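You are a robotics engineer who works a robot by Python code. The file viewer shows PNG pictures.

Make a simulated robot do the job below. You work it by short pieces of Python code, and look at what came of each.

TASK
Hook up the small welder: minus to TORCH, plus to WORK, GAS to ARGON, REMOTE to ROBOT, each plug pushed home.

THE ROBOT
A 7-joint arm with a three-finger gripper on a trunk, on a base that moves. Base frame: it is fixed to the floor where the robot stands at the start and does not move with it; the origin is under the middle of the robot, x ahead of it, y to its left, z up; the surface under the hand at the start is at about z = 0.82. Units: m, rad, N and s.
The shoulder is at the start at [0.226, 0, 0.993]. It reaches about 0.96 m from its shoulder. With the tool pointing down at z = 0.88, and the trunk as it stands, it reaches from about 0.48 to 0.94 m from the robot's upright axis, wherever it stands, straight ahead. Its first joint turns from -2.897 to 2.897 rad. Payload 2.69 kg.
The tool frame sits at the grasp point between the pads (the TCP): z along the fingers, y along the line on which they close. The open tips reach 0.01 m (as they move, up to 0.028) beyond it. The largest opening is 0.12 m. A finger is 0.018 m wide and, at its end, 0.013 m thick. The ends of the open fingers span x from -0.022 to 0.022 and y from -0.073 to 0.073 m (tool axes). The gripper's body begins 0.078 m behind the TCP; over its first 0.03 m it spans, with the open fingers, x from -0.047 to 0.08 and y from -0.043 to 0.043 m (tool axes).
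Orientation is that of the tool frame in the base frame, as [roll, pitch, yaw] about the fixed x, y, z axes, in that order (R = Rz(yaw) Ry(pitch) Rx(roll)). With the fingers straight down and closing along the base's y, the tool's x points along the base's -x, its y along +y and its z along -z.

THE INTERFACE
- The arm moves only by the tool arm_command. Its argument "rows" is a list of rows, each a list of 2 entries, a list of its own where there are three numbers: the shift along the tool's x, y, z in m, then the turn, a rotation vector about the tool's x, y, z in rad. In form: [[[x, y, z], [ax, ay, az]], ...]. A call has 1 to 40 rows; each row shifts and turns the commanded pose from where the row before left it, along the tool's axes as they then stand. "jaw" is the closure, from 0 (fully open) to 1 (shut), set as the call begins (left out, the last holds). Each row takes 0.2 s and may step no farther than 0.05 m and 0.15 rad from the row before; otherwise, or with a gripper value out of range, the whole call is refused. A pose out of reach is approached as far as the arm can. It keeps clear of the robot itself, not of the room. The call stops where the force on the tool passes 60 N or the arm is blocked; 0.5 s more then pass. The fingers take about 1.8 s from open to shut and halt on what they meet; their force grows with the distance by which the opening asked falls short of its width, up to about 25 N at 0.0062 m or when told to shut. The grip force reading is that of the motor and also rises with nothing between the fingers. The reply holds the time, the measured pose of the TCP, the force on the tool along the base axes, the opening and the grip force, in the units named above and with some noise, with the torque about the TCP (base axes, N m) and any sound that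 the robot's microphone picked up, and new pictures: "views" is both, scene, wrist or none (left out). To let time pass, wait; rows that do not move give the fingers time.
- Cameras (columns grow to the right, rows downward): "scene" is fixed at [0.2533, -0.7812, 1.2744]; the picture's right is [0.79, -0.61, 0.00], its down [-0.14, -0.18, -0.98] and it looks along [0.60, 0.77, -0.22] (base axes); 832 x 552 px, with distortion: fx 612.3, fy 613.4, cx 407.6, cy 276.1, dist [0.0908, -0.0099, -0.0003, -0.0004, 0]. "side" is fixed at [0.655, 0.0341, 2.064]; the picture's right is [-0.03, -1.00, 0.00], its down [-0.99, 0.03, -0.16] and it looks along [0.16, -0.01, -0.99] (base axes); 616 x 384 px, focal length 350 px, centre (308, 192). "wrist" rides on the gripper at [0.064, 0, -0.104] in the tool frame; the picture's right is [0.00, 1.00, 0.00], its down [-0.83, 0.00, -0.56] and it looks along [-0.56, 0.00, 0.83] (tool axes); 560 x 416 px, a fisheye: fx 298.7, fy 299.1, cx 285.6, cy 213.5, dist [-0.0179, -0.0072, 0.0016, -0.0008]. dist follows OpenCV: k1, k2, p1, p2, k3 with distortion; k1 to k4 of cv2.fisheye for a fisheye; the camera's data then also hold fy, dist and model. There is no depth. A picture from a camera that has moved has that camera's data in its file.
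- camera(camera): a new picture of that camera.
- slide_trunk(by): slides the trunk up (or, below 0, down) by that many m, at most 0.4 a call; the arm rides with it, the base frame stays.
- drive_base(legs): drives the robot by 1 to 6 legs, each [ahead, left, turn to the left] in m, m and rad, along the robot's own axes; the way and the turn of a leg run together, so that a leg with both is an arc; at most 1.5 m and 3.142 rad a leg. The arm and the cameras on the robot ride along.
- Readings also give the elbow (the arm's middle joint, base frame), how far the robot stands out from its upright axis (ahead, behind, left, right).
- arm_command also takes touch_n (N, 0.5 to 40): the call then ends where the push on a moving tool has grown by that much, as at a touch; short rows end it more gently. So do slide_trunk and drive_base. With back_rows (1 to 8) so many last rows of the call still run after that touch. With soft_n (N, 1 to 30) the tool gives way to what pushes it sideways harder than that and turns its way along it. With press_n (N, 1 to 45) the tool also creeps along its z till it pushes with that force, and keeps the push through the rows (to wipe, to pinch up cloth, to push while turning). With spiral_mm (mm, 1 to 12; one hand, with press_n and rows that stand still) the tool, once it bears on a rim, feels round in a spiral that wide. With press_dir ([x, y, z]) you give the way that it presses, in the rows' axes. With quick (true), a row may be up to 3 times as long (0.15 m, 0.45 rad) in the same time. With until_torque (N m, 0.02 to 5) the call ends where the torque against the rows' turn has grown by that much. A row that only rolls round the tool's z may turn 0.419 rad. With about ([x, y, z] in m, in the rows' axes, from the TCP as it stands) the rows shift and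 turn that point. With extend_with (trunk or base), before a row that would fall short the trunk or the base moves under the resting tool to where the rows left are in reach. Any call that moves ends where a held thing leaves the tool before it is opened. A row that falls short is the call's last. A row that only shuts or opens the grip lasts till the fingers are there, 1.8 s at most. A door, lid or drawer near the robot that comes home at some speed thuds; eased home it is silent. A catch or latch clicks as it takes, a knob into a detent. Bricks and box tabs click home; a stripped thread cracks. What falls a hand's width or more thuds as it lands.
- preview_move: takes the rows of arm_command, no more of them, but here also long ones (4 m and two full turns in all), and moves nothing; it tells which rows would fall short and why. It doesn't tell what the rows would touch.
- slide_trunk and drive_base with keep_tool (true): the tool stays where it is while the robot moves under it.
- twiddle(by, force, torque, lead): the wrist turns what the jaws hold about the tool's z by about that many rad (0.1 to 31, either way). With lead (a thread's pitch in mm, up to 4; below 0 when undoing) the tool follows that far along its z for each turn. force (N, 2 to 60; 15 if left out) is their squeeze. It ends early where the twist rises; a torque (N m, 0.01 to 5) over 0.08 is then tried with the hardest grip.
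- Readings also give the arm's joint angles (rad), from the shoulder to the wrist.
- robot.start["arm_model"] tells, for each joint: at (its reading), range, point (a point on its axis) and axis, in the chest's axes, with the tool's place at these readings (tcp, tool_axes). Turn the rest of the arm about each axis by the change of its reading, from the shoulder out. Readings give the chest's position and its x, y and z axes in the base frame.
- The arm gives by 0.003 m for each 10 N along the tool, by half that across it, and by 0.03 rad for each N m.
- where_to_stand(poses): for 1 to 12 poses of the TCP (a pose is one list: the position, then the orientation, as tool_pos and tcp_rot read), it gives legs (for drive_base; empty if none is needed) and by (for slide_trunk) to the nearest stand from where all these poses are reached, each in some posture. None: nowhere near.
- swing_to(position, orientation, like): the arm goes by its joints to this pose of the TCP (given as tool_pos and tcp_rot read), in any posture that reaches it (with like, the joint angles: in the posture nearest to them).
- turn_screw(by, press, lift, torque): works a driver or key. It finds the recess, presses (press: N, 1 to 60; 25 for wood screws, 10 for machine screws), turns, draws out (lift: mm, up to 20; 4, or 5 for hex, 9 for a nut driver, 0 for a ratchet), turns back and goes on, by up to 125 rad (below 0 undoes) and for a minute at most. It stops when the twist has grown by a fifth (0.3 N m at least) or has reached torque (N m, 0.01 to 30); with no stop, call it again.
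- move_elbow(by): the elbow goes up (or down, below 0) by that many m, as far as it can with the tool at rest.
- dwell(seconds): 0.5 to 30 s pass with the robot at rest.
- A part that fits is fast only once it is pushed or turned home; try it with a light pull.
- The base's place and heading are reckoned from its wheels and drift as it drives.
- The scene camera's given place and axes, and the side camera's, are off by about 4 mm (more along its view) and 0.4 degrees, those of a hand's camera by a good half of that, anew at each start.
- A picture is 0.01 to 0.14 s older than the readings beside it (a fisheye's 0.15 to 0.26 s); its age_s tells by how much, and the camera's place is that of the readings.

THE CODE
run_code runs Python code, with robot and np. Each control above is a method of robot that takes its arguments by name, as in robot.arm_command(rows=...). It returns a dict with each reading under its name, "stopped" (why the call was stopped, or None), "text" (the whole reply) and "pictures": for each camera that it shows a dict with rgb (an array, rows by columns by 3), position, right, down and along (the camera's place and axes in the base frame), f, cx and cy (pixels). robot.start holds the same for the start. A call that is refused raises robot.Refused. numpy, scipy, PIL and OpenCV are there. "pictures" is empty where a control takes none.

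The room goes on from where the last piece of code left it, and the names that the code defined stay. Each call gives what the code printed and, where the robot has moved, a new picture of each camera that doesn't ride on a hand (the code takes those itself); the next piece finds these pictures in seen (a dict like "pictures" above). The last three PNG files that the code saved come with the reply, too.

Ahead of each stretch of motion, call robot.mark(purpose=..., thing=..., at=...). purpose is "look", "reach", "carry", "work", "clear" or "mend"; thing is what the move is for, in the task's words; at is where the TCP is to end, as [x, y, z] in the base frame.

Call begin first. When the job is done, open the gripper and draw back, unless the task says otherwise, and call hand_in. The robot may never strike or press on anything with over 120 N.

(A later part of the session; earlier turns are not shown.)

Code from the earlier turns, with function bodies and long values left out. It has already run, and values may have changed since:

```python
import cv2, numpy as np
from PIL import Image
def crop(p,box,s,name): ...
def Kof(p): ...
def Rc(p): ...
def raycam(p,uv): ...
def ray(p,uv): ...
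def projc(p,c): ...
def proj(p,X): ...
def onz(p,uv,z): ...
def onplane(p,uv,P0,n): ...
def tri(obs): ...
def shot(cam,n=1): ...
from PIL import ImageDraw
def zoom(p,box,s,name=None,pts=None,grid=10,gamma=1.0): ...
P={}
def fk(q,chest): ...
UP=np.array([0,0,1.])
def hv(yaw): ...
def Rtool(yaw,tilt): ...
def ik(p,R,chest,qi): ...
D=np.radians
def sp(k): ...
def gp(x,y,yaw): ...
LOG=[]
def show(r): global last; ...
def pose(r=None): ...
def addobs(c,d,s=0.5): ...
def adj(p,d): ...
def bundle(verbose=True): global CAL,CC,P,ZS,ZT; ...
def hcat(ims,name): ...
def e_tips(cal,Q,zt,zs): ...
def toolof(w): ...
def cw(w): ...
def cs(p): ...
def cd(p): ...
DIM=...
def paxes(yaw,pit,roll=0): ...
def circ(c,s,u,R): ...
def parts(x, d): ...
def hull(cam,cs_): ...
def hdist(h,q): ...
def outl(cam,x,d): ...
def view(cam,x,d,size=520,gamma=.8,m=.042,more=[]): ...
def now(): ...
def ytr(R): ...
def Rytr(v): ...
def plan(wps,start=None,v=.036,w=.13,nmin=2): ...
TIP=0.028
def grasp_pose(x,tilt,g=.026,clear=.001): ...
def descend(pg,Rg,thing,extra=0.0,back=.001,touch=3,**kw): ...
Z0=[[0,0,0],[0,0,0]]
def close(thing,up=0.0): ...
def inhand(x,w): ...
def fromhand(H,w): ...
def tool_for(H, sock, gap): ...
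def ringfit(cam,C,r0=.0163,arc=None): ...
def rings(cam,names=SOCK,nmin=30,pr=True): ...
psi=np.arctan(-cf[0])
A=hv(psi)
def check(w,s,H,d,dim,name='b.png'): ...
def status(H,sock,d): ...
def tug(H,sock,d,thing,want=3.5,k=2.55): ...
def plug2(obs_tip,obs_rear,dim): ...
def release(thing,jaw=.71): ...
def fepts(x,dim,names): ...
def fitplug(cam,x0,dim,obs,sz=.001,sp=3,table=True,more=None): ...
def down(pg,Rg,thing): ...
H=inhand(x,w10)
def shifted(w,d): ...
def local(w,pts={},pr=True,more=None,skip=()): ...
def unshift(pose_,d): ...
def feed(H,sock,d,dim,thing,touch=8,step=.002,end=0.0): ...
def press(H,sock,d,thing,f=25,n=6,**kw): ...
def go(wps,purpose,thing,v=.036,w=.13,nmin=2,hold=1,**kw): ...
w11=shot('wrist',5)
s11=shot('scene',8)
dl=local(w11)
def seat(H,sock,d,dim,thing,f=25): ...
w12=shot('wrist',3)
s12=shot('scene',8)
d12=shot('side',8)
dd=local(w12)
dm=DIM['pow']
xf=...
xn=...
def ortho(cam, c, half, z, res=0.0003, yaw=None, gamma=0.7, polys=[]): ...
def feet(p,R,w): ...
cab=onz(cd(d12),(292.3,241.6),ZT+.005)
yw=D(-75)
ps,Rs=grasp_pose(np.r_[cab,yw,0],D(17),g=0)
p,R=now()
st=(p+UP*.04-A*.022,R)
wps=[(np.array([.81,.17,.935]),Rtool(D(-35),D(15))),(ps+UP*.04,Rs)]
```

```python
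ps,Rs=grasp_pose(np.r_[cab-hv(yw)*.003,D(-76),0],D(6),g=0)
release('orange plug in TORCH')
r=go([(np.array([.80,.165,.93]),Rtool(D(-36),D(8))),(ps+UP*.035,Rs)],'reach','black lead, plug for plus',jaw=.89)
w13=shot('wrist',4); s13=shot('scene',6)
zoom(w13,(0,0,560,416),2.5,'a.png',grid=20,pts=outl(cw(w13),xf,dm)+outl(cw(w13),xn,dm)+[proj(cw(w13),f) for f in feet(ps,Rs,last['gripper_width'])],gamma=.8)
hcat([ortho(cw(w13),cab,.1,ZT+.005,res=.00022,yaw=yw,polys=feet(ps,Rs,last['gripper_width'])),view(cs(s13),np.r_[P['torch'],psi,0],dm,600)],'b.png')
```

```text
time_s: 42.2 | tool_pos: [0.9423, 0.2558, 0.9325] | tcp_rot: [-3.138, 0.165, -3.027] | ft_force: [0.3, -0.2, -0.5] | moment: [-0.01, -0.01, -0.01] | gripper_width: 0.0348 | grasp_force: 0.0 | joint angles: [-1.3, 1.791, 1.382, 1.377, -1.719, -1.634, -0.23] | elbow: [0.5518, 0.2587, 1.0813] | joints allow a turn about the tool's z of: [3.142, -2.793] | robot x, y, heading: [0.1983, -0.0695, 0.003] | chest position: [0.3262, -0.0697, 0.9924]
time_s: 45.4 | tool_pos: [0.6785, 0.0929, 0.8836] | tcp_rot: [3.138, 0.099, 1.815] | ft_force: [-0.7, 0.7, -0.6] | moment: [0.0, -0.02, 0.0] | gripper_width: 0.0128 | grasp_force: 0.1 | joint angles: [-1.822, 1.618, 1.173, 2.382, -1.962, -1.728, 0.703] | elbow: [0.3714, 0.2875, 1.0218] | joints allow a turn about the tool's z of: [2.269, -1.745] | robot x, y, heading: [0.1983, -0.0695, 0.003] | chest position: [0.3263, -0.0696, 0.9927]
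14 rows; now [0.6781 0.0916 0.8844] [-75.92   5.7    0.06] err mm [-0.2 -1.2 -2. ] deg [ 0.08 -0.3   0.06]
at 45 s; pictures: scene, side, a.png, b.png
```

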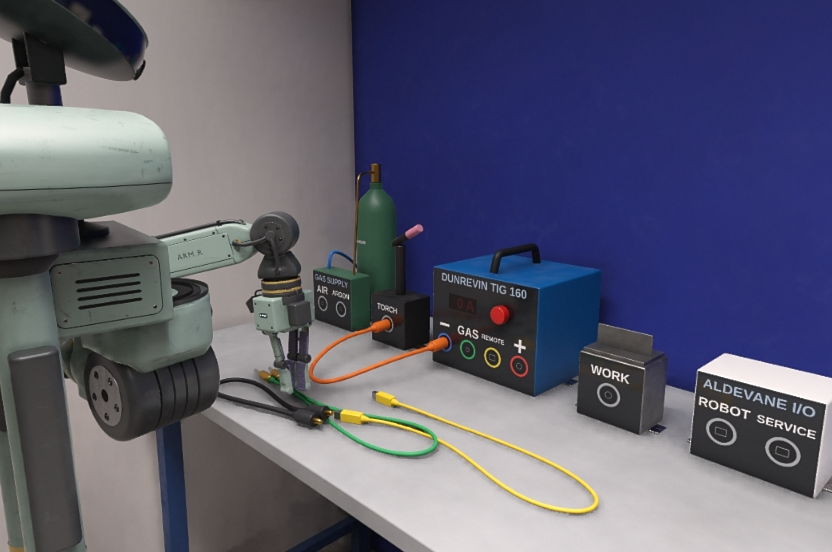

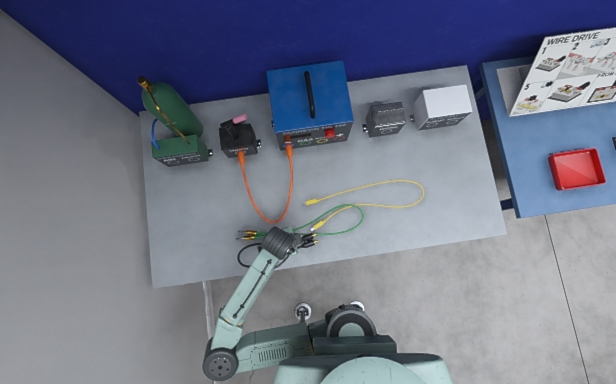

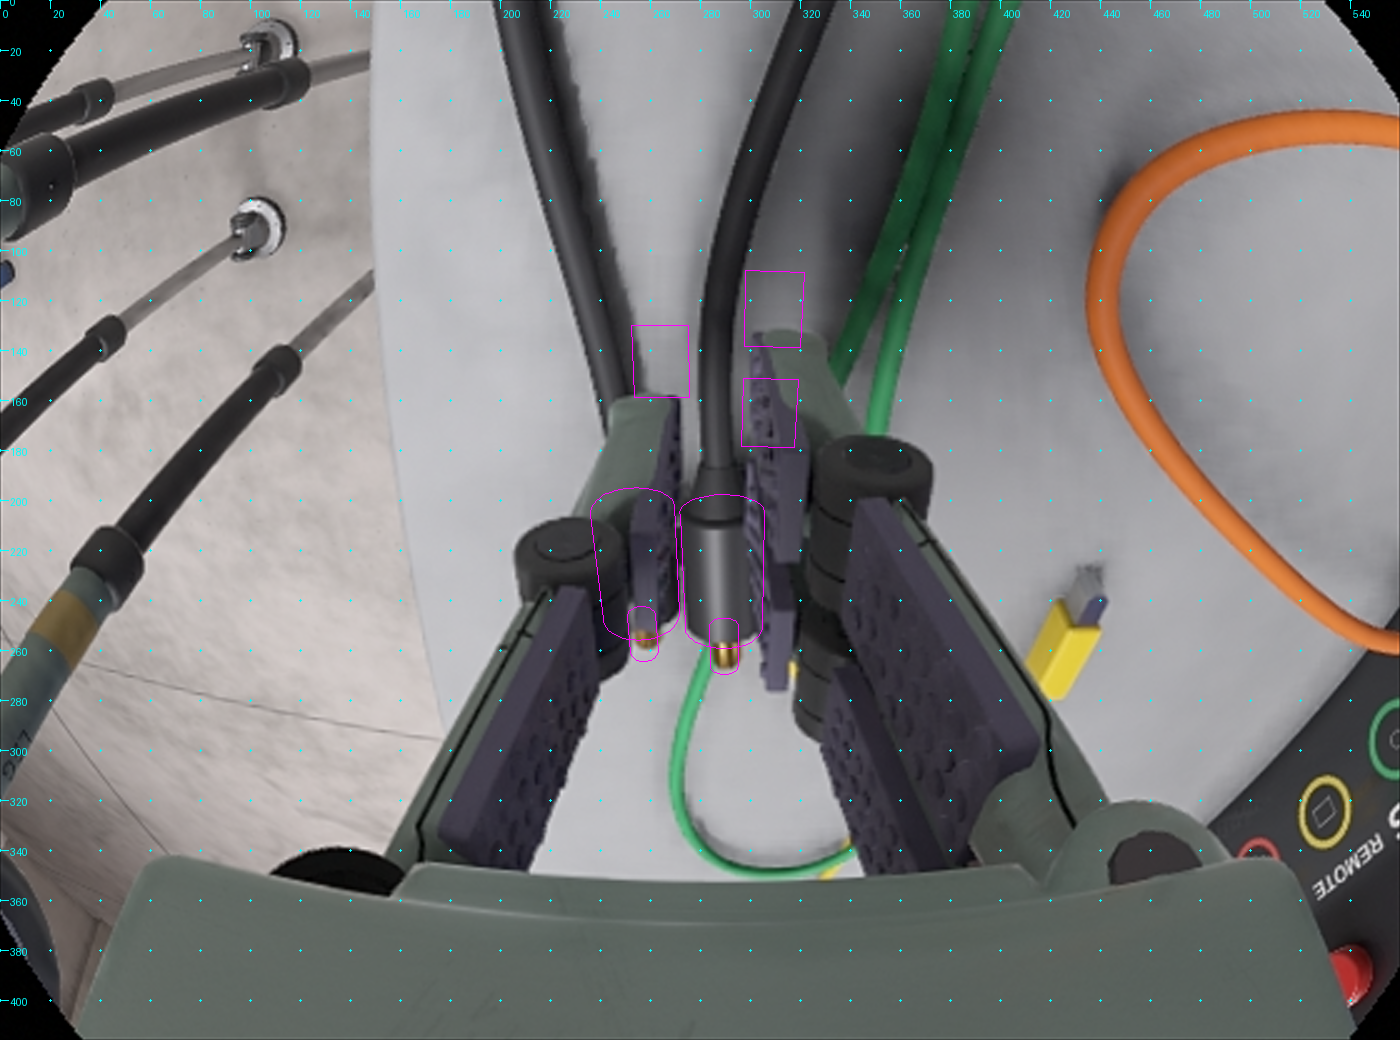

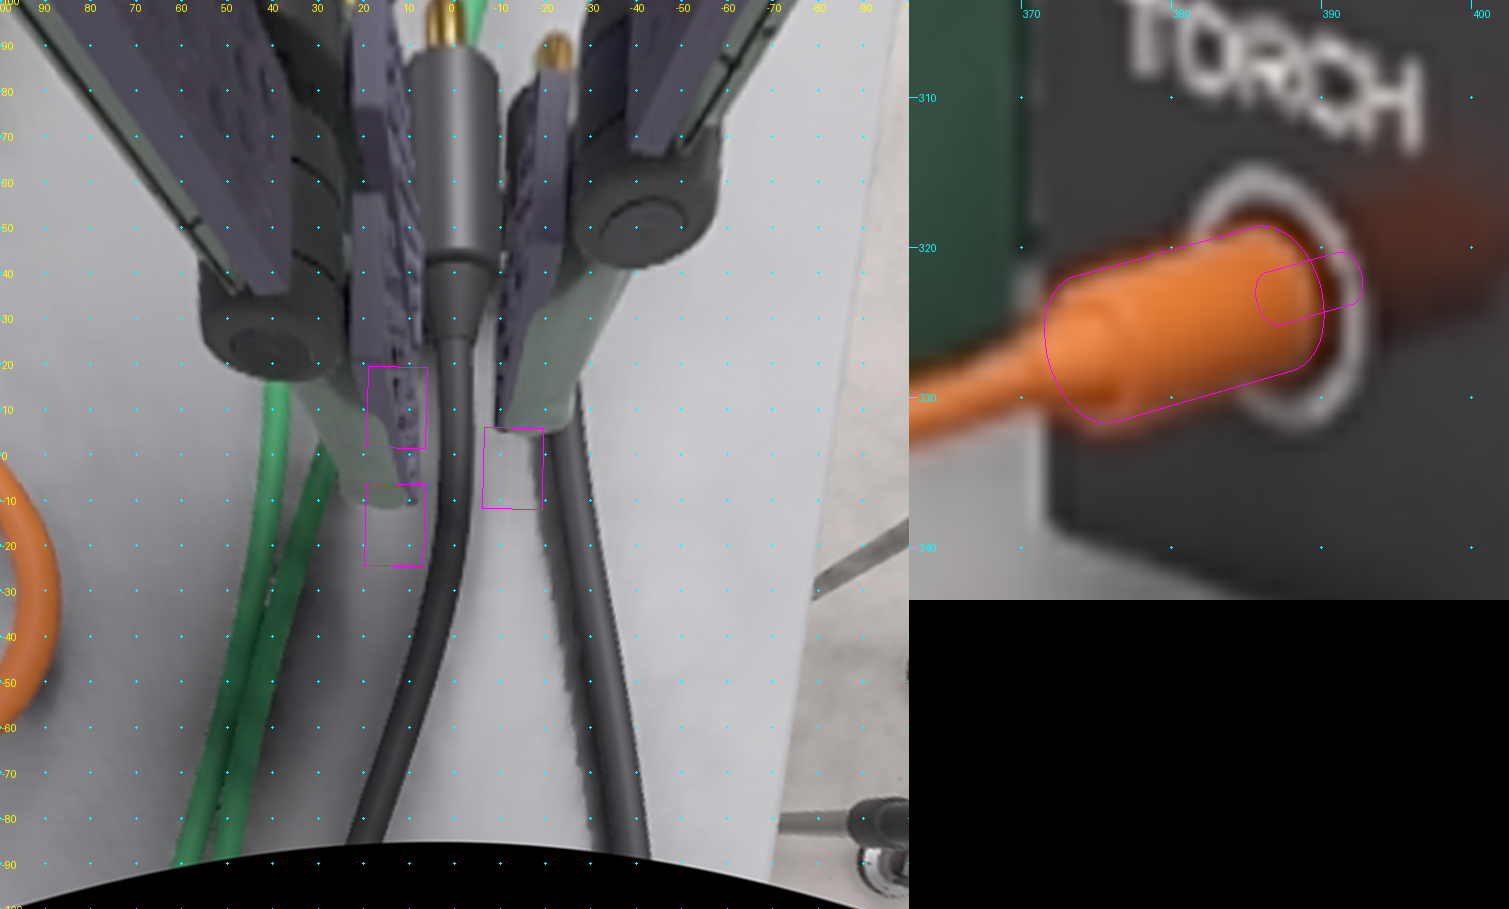

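```python
ps,Rs=grasp_pose(np.r_[cab-hv(yw)*.003,D(-76),0],D(3),g=0,clear=.0012)
r=down(ps,Rs,'black lead, plug for plus')
if r['stopped'] is None and abs(r['ft_force'][2])<2:
    r=show(robot.arm_command(rows=[Z0]*2,jaw=.53))
w14=shot('wrist',4); s14=shot('scene',6); d14=shot('side',4)
zoom(w14,(130,60,440,320),4,'a.png',grid=10,pts=outl(cw(w14),xf,dm),gamma=.7)
zoom(s14,(260,370,370,440),12,'b.png',gamma=.7,pts=outl(cs(s14),xf,dm))
```

```text
time_s: 47.3 | tool_pos: [0.68, 0.0916, 0.852] | tcp_rot: [3.141, 0.052, 1.815] | ft_force: [0.1, 0.4, -1.1] | moment: [0.01, -0.01, 0.03] | gripper_width: 0.0128 | grasp_force: 0.0 | joint angles: [-1.813, 1.593, 1.264, 2.426, -1.854, -1.71, 0.681] | elbow: [0.3713, 0.2842, 1.0127] | joints allow a turn about the tool's z of: [2.269, -2.269] | robot x, y, heading: [0.1983, -0.0695, 0.003] | chest position: [0.3263, -0.0697, 0.9927]
now [0.6806 0.0922 0.8523] [-75.9    3.01   0.05] err mm [1.9 0.8 1.7]
time_s: 48.5 | tool_pos: [0.6798, 0.0917, 0.852] | tcp_rot: [3.141, 0.052, 1.815] | ft_force: [-0.6, 0.5, -0.2] | mean force: [0.3, 0.02, -0.14] | moment: [-0.02, -0.02, -0.02] | gripper_width: 0.056 | grasp_force: 0.1 | joint angles: [-1.813, 1.593, 1.264, 2.426, -1.854, -1.71, 0.681] | elbow: [0.3713, 0.2842, 1.0127] | joints allow a turn about the tool's z of: [2.269, -2.269] | robot x, y, heading: [0.1983, -0.0695, 0.003] | chest position: [0.3262, -0.0697, 0.9927]
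at 49 s; pictures: scene, side, a.png, b.png
```

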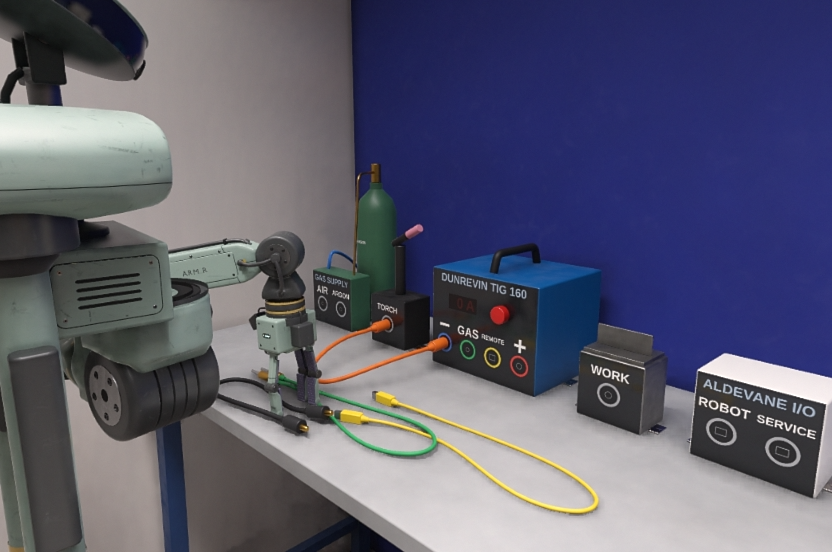

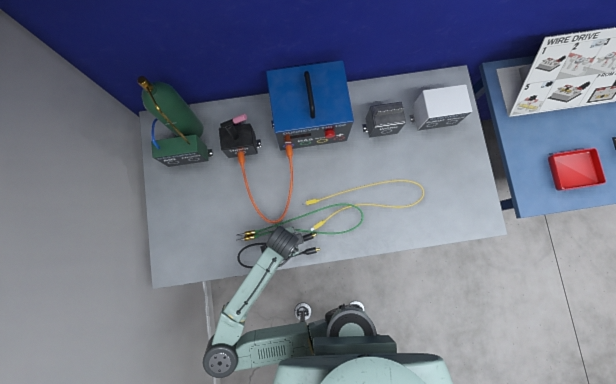

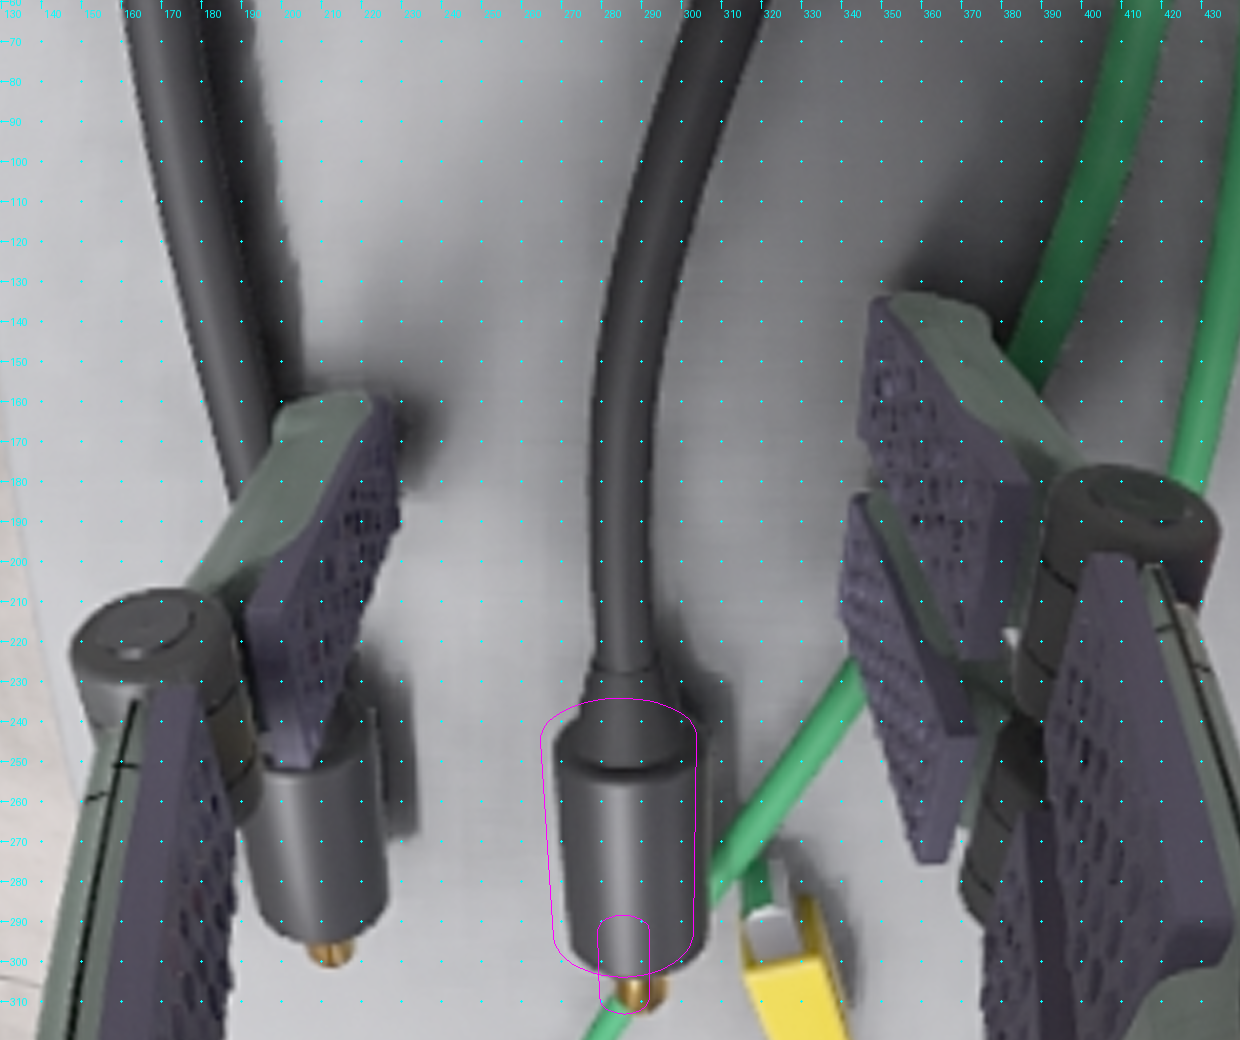

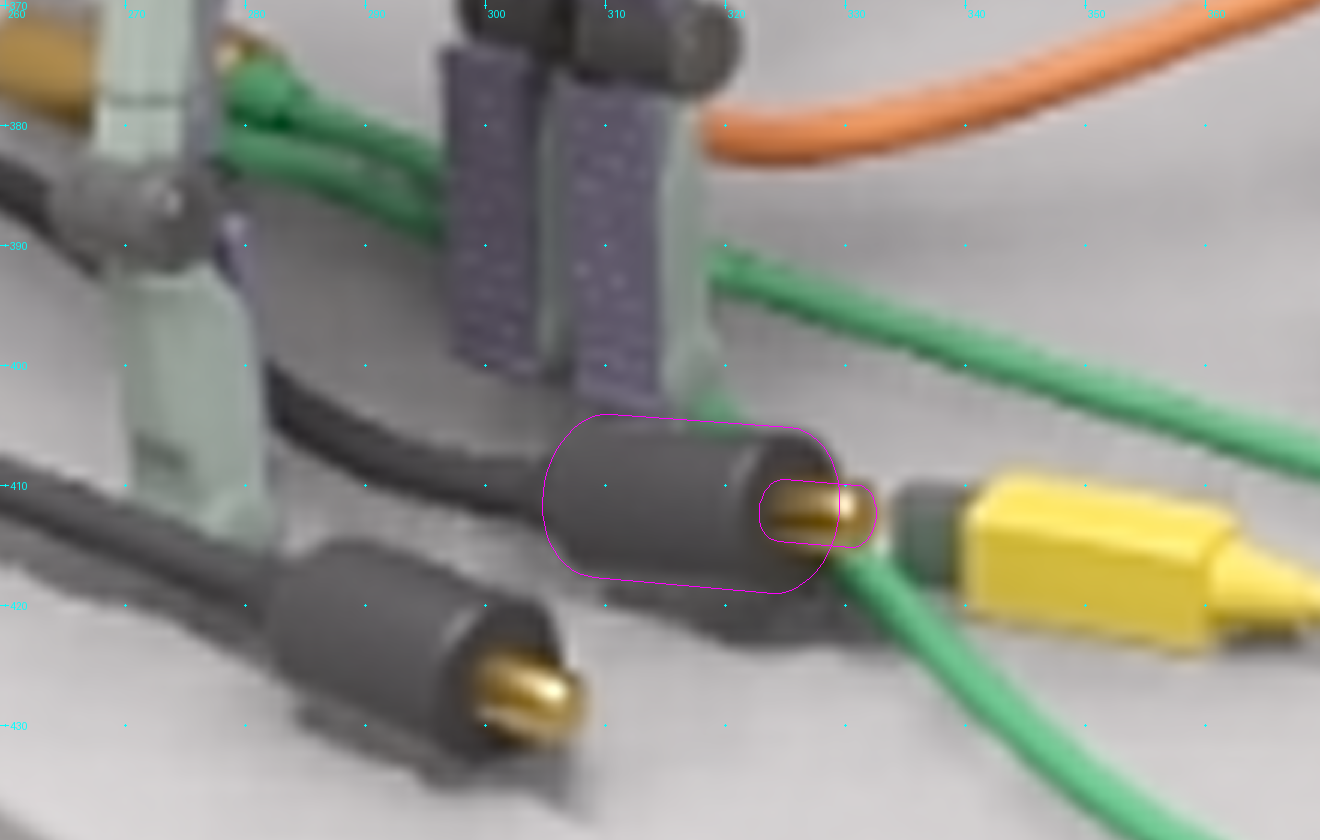

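```python
x=fitplug(cw(w14),xf,dm,{'small':(285.8,228.5),'base':(286.7,255),'front':(289,303.6),'tip':(290,312.8)},more=lambda x:(proj(cs(s14),x[:3]+paxes(*x[3:5])[0]*.014)-[330.3,412.2])/.5)
pg,Rg=grasp_pose(x,x[4]+D(13.5),clear=.0012); print(pg,np.degrees(ytr(Rg)))
hcat([ortho(cw(w14),x[:3],.08,ZT+.0035,res=.00018,yaw=x[3],polys=feet(pg,Rg,.029)+feet(*now(),.056)),view(cs(s14),x,dm,700)],'a.png')
print([f[:,2].round(4) for f in feet(pg,Rg,.029)]); print(Rg.T@(x[:3]-pg))
```

```text
fit [0.7014 0.0201 0.8376] [-73.39   7.27] res [ 0.   2.8 -0.  -5.   0.   3.3 -0.7 -1.9 -1.7  2.1  2.8 -0.4]
[0.6917 0.0525 0.8554] [-73.3919  20.7652  -0.    ]
[array([0.8324, 0.8261, 0.8261, 0.8324, 0.8324]), array([0.8278, 0.8215, 0.8215, 0.8278, 0.8278]), array([0.8371, 0.8307, 0.8307, 0.8371, 0.8371])]
[-0.0253 -0.      0.0287]
at 49 s; pictures: a.png
```

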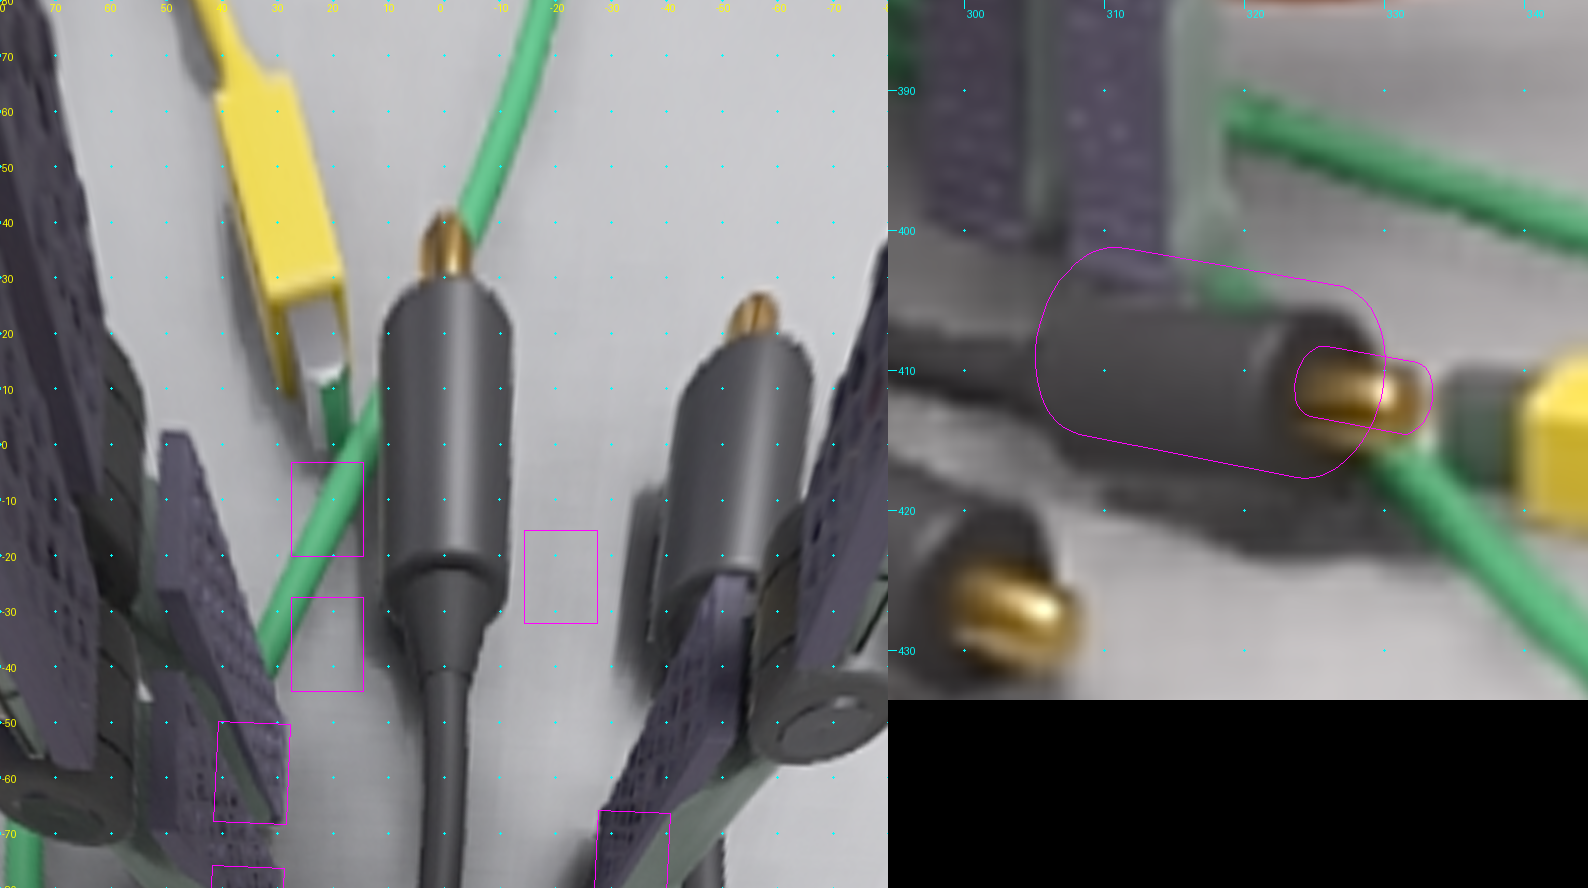

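```python
x=fitplug(cw(w14),xf,dm,{'small':(285.8,228.5),'base':(286.7,251.7),'front':(289,303.6),'tip':(290,312.8)},more=lambda x:(proj(cs(s14),x[:3]+paxes(*x[3:5])[0]*.014)-[330.3,412.2])/.7)
pg,Rg=grasp_pose(x,x[4]+D(13),g=.027,clear=.0012); print(pg,np.degrees(ytr(Rg)))
hcat([ortho(cw(w14),x[:3],.06,ZT+.0035,res=.00018,yaw=x[3],polys=feet(pg,Rg,.029)),view(cs(s14),x,dm,550),view(cw(w14),x,dm,550,gamma=.6)],'a.png')
print([f[:2,2].round(4) for f in feet(pg,Rg,.029)]); print(Rg.T@(x[:3]-pg))
```

```text
fit [0.7016 0.0194 0.837 ] [-73.32   8.96] res [-0.  -0.7 -0.  -0.4  0.2  2.1 -0.5 -1.3 -1.1  0.4  2.5 -0. ]
[0.6913 0.0538 0.8557] [-73.3245  21.9643   0.    ]
[array([0.833 , 0.8263]), array([0.8282, 0.8215]), array([0.8379, 0.8312])]
[-0.0263 -0.      0.0308]
at 49 s; pictures: a.png
```

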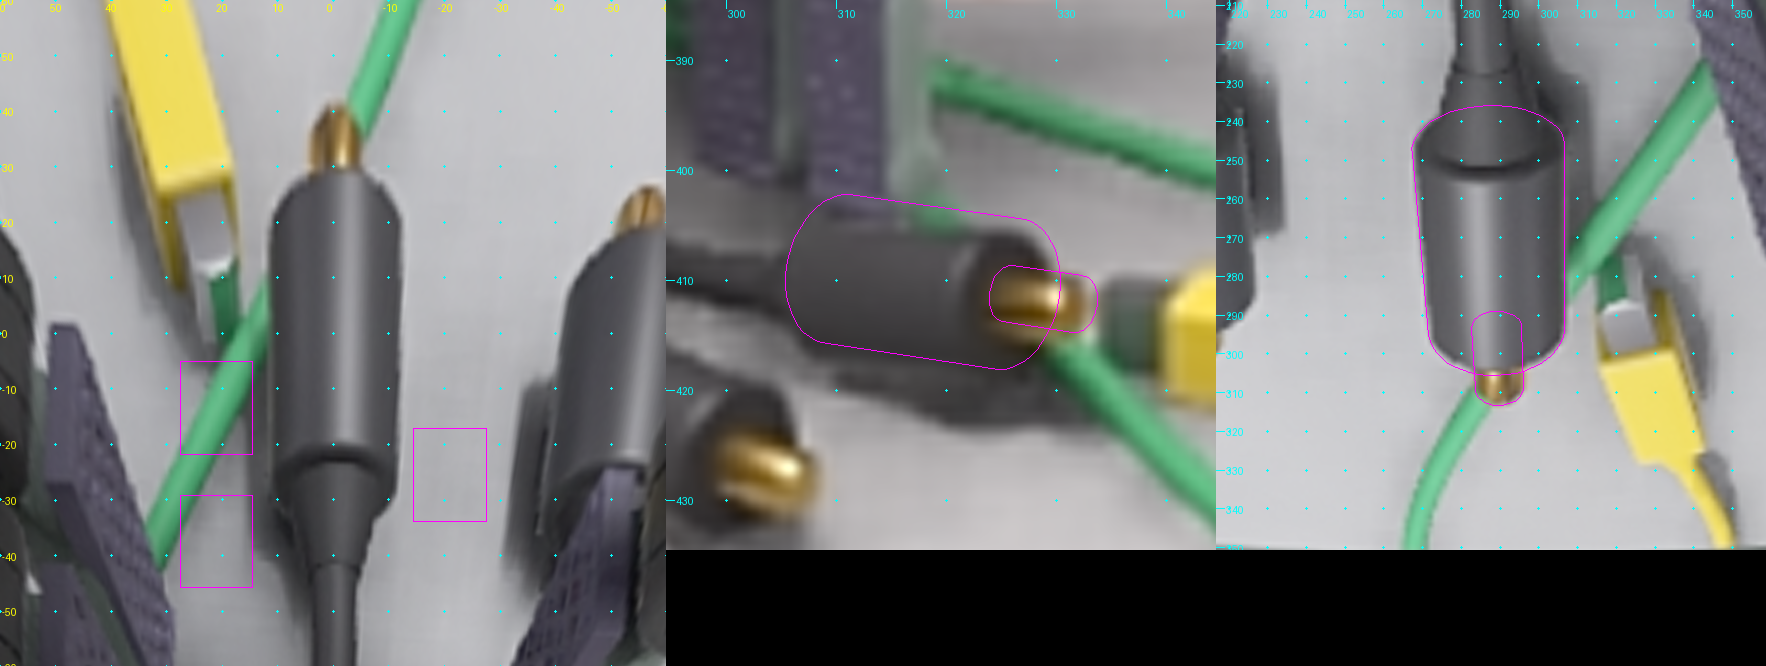

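```python
x[4]=D(11); x[2]+=.0005
pg,Rg=grasp_pose(x,D(24),g=.027,clear=.0018); print(pg)
rows=plan([(pg,Rg)],v=.008,w=.07); robot.mark(purpose='reach',thing='black lead, plug for plus',at=pg.tolist())
r=show(robot.arm_command(rows=rows,jaw=.75,touch_n=4)); print(now()[0]-pg)
w15=shot('wrist',4); s15=shot('scene',6)
hcat([view(cw(w15),x,dm,800,gamma=.6),view(cs(s15),x,dm,800,gamma=.6,m=.055)],'a.png')
```

```text
[0.6909 0.0552 0.8566]
time_s: 50.6 | tool_pos: [0.6903, 0.0566, 0.856] | tcp_rot: [3.141, 0.421, 1.851] | ft_force: [0.1, -0.1, 0.5] | moment: [0.03, -0.02, 0.0] | gripper_width: 0.0298 | grasp_force: 0.0 | joint angles: [-1.878, 1.403, 1.244, 2.389, -1.986, -1.606, 0.728] | elbow: [0.3492, 0.2797, 0.9455] | joints allow a turn about the tool's z of: [2.443, -2.443] | robot x, y, heading: [0.1983, -0.0695, 0.003] | chest position: [0.3252, -0.0698, 0.9945]
[-0.0022 -0.0012  0.0006]
at 51 s; pictures: scene, side, a.png
```

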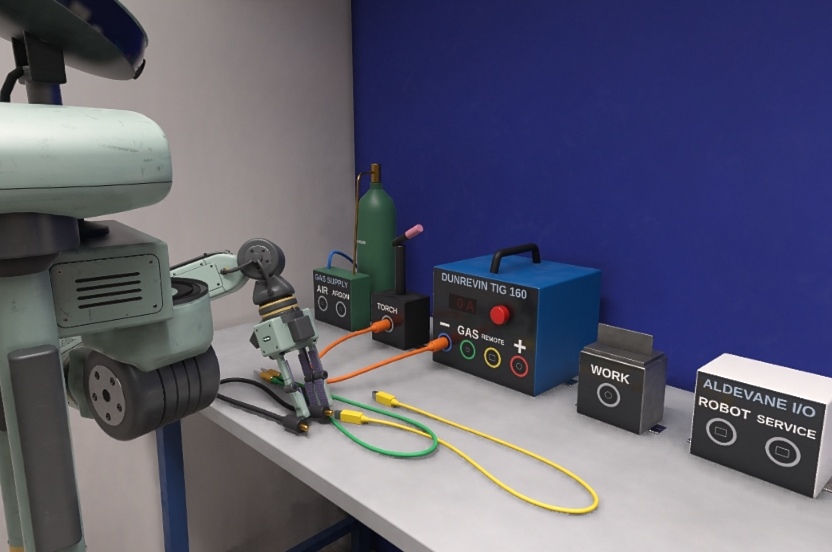

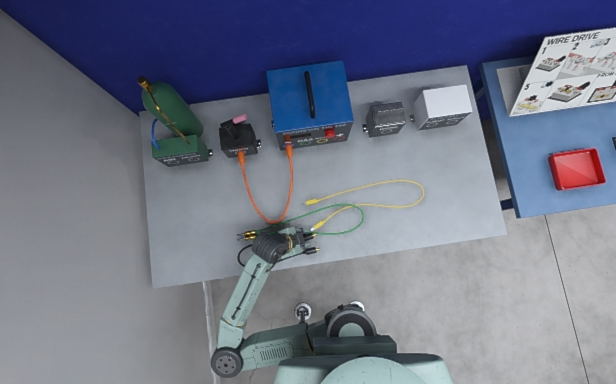

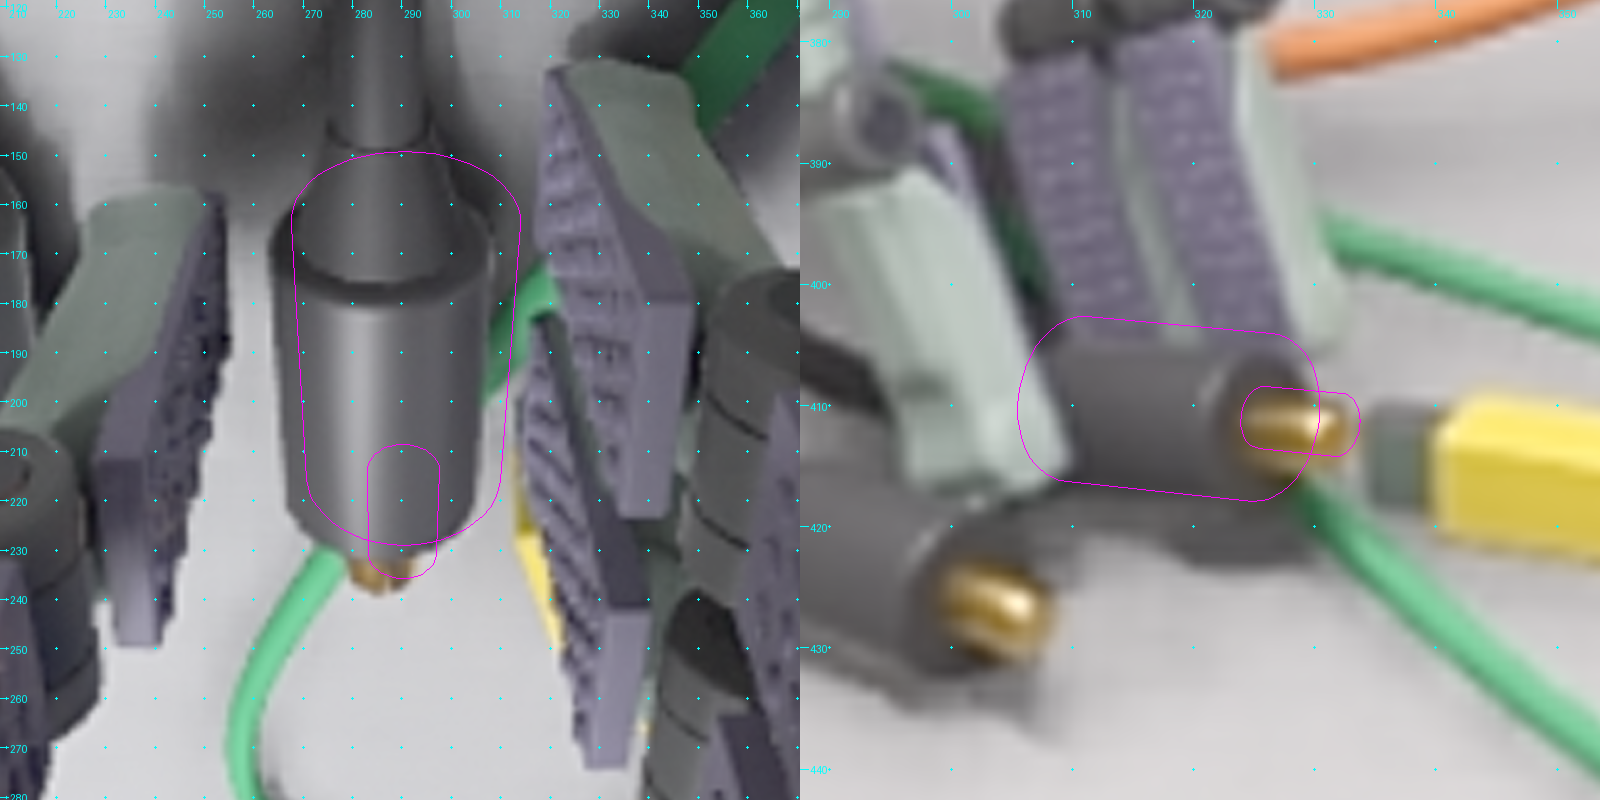

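```python
r=close('black lead, plug for plus')
p,R=now()
if .019<r['gripper_width']<.0235:
    r=go([(p+[.008,-.008,.04],Rtool(D(-71),D(17))),(np.array([.80,-.04,.915]),Rtool(D(-38),D(10)))],'carry','black lead, plug to plus',v=.03,hold=0)
w16=shot('wrist',4); d16=shot('side',3)
zoom(w16,(0,0,560,416),2.5,'a.png',grid=20,gamma=.7)
```

```text
time_s: 51.4 | tool_pos: [0.6903, 0.0567, 0.856] | tcp_rot: [3.141, 0.421, 1.851] | ft_force: [-0.9, 0.3, -0.4] | mean force: [-0.12, -0.21, 0.12] | moment: [-0.02, 0.02, -0.01] | gripper_width: 0.0221 | grasp_force: 24.9 | joint angles: [-1.878, 1.403, 1.246, 2.389, -1.986, -1.606, 0.728] | elbow: [0.3492, 0.2797, 0.9455] | joints allow a turn about the tool's z of: [2.443, -2.443] | robot x, y, heading: [0.1983, -0.0695, 0.003] | chest position: [0.3252, -0.0699, 0.9945]
time_s: 53.5 | tool_pos: [0.803, -0.0381, 0.9146] | tcp_rot: [-3.141, 0.177, 2.48] | ft_force: [0.0, -0.3, -0.2] | moment: [-0.02, 0.01, -0.01] | gripper_width: 0.0221 | grasp_force: 25.1 | joint angles: [-1.367, 1.89, 1.255, 2.232, -1.967, -1.44, -0.265] | elbow: [0.5291, 0.2565, 1.118] | joints allow a turn about the tool's z of: [3.316, -0.698] | robot x, y, heading: [0.1984, -0.0695, 0.003] | chest position: [0.3262, -0.0703, 0.9943]
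8 rows; now [ 0.8022 -0.038   0.9148] [-37.8   10.18  -0.07] err mm [ 2.2  2.  -0.2] deg [ 0.2   0.18 -0.07]
at 53 s; pictures: scene, side, a.png
```

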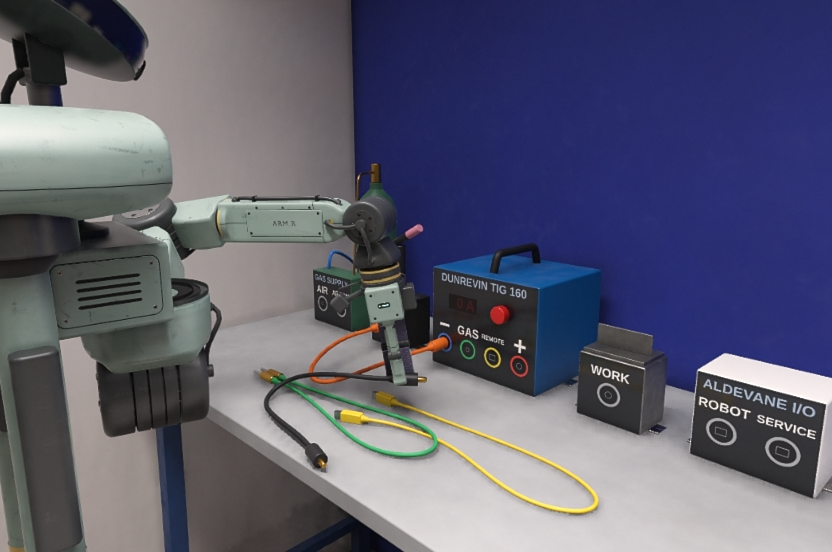

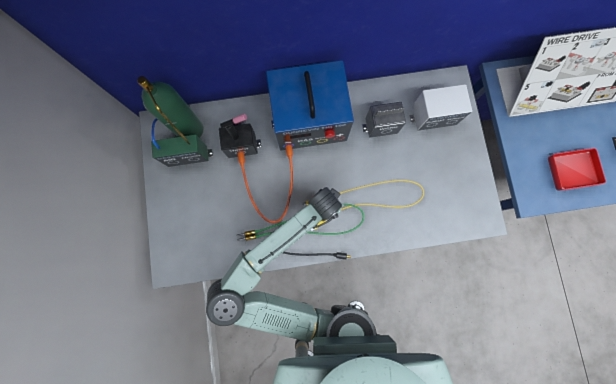

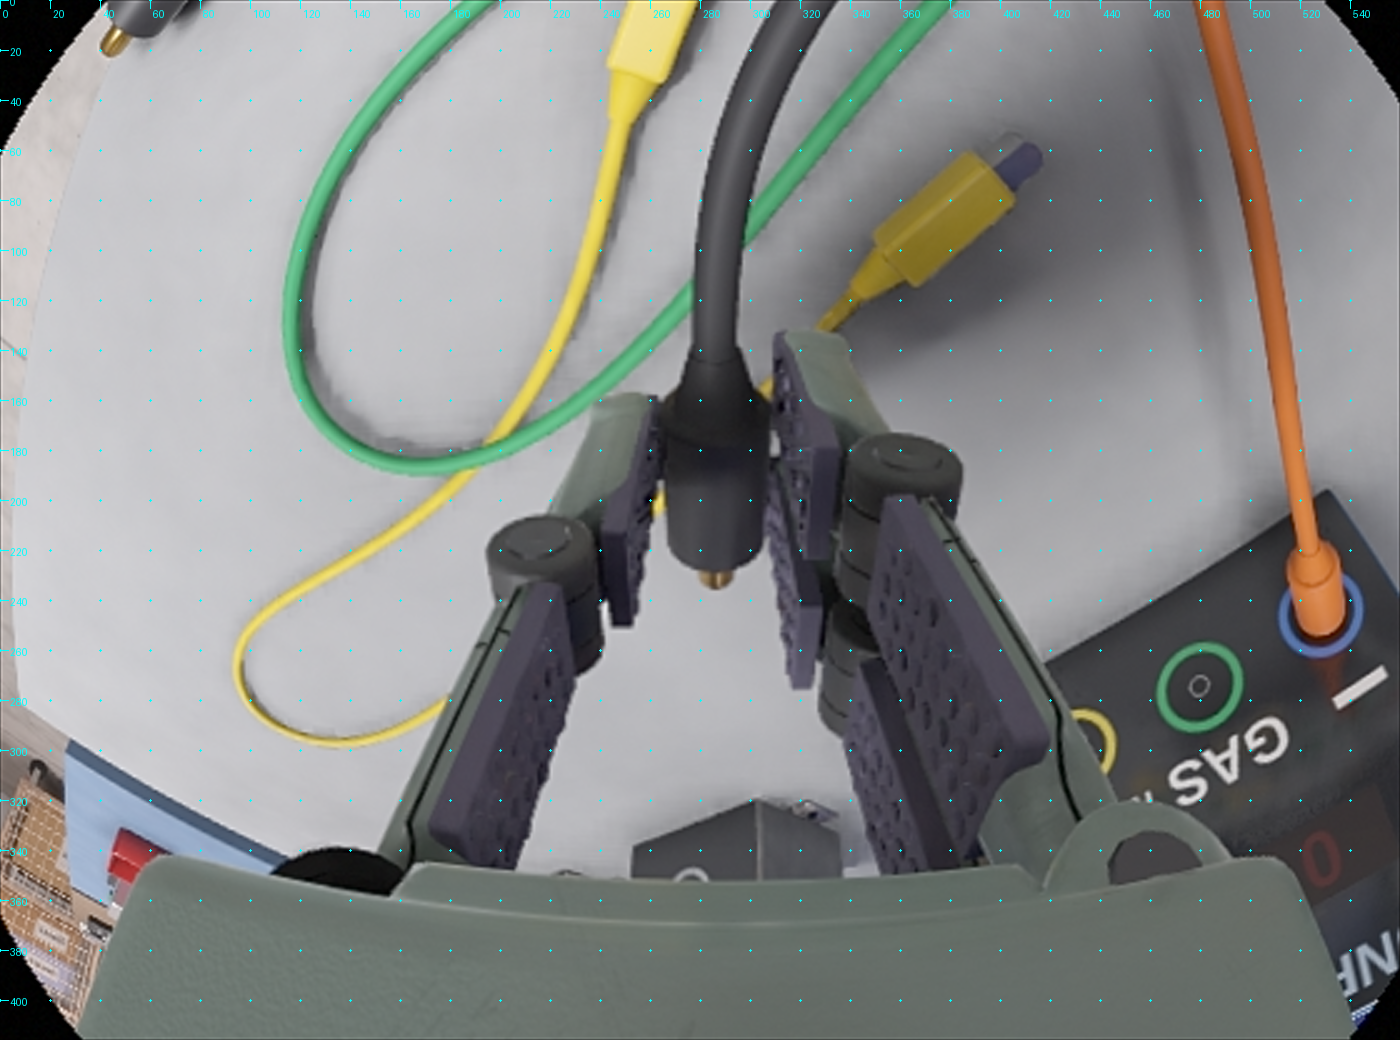

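```python
def Hmake(x_,z_,rel,y_=0):
    return np.array([x_,y_,z_]),Rtool(0,rel).T
H=Hmake(-.0252,.031,D(12.5))
pt,Rt=tool_for(H,P['plus']+UP*.001,.014+.02); print(pt)
r=go([(np.array([.905,-.045,.912]),Rtool(D(-35),D(11))),(np.array([.948,-.072,.902]),Rtool(D(-16),D(12))),(pt,Rt)],'carry','black lead, plug to plus',v=.03)
w17=shot('wrist',6); s17=shot('scene',8); dl=local(w17); check(w17,s17,H,dl,dm); status(H,'plus',dl)
hcat([zoom(w16,(245,130,325,250),9,None,gamma=.5),zoom(w17,(245,130,325,250),9,None,gamma=.5)],'a.png')
```

```text
[ 0.9719 -0.0944  0.8942]
time_s: 56.1 | tool_pos: [0.9726, -0.0923, 0.8929] | tcp_rot: [3.139, 0.219, -3.024] | ft_force: [0.1, 0.9, -0.5] | moment: [0.01, -0.04, -0.03] | gripper_width: 0.0221 | grasp_force: 25.0 | joint angles: [-0.859, 1.883, 1.492, 1.765, -1.702, -1.477, -1.045] | elbow: [0.6746, 0.1674, 1.1065] | joints allow a turn about the tool's z of: [4.014, -1.92] | robot x, y, heading: [0.1984, -0.0695, 0.003] | chest position: [0.3262, -0.0704, 0.9944]
12 rows; now [ 0.9708 -0.0951  0.8941] [ 6.76 12.72 -0.01] err mm [-1.1 -0.7 -0.2] deg [-0.02  0.22 -0.01]
local shift ahead,left,up mm [ 1.4   0.24 -0.54] rot deg [ 0.19 -0.    0.38] [('minus', 47, [0.2, 0.1], np.float64(17.19)), ('gas', 72, [0.3, -0.1], np.float64(17.14)), ('plus', 68, [-0.0, 0.0], np.float64(17.05)), ('work', 72, [0.0, -0.1], np.float64(17.09))] []
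  gap,left,up mm [33.73 -0.08  0.43] yaw,pitch,roll [0.36 0.22 0.18] F ahead,left,up [ 0.2  0.9 -0.5] stopped None
at 56 s; pictures: scene, side, b.png, a.png
```

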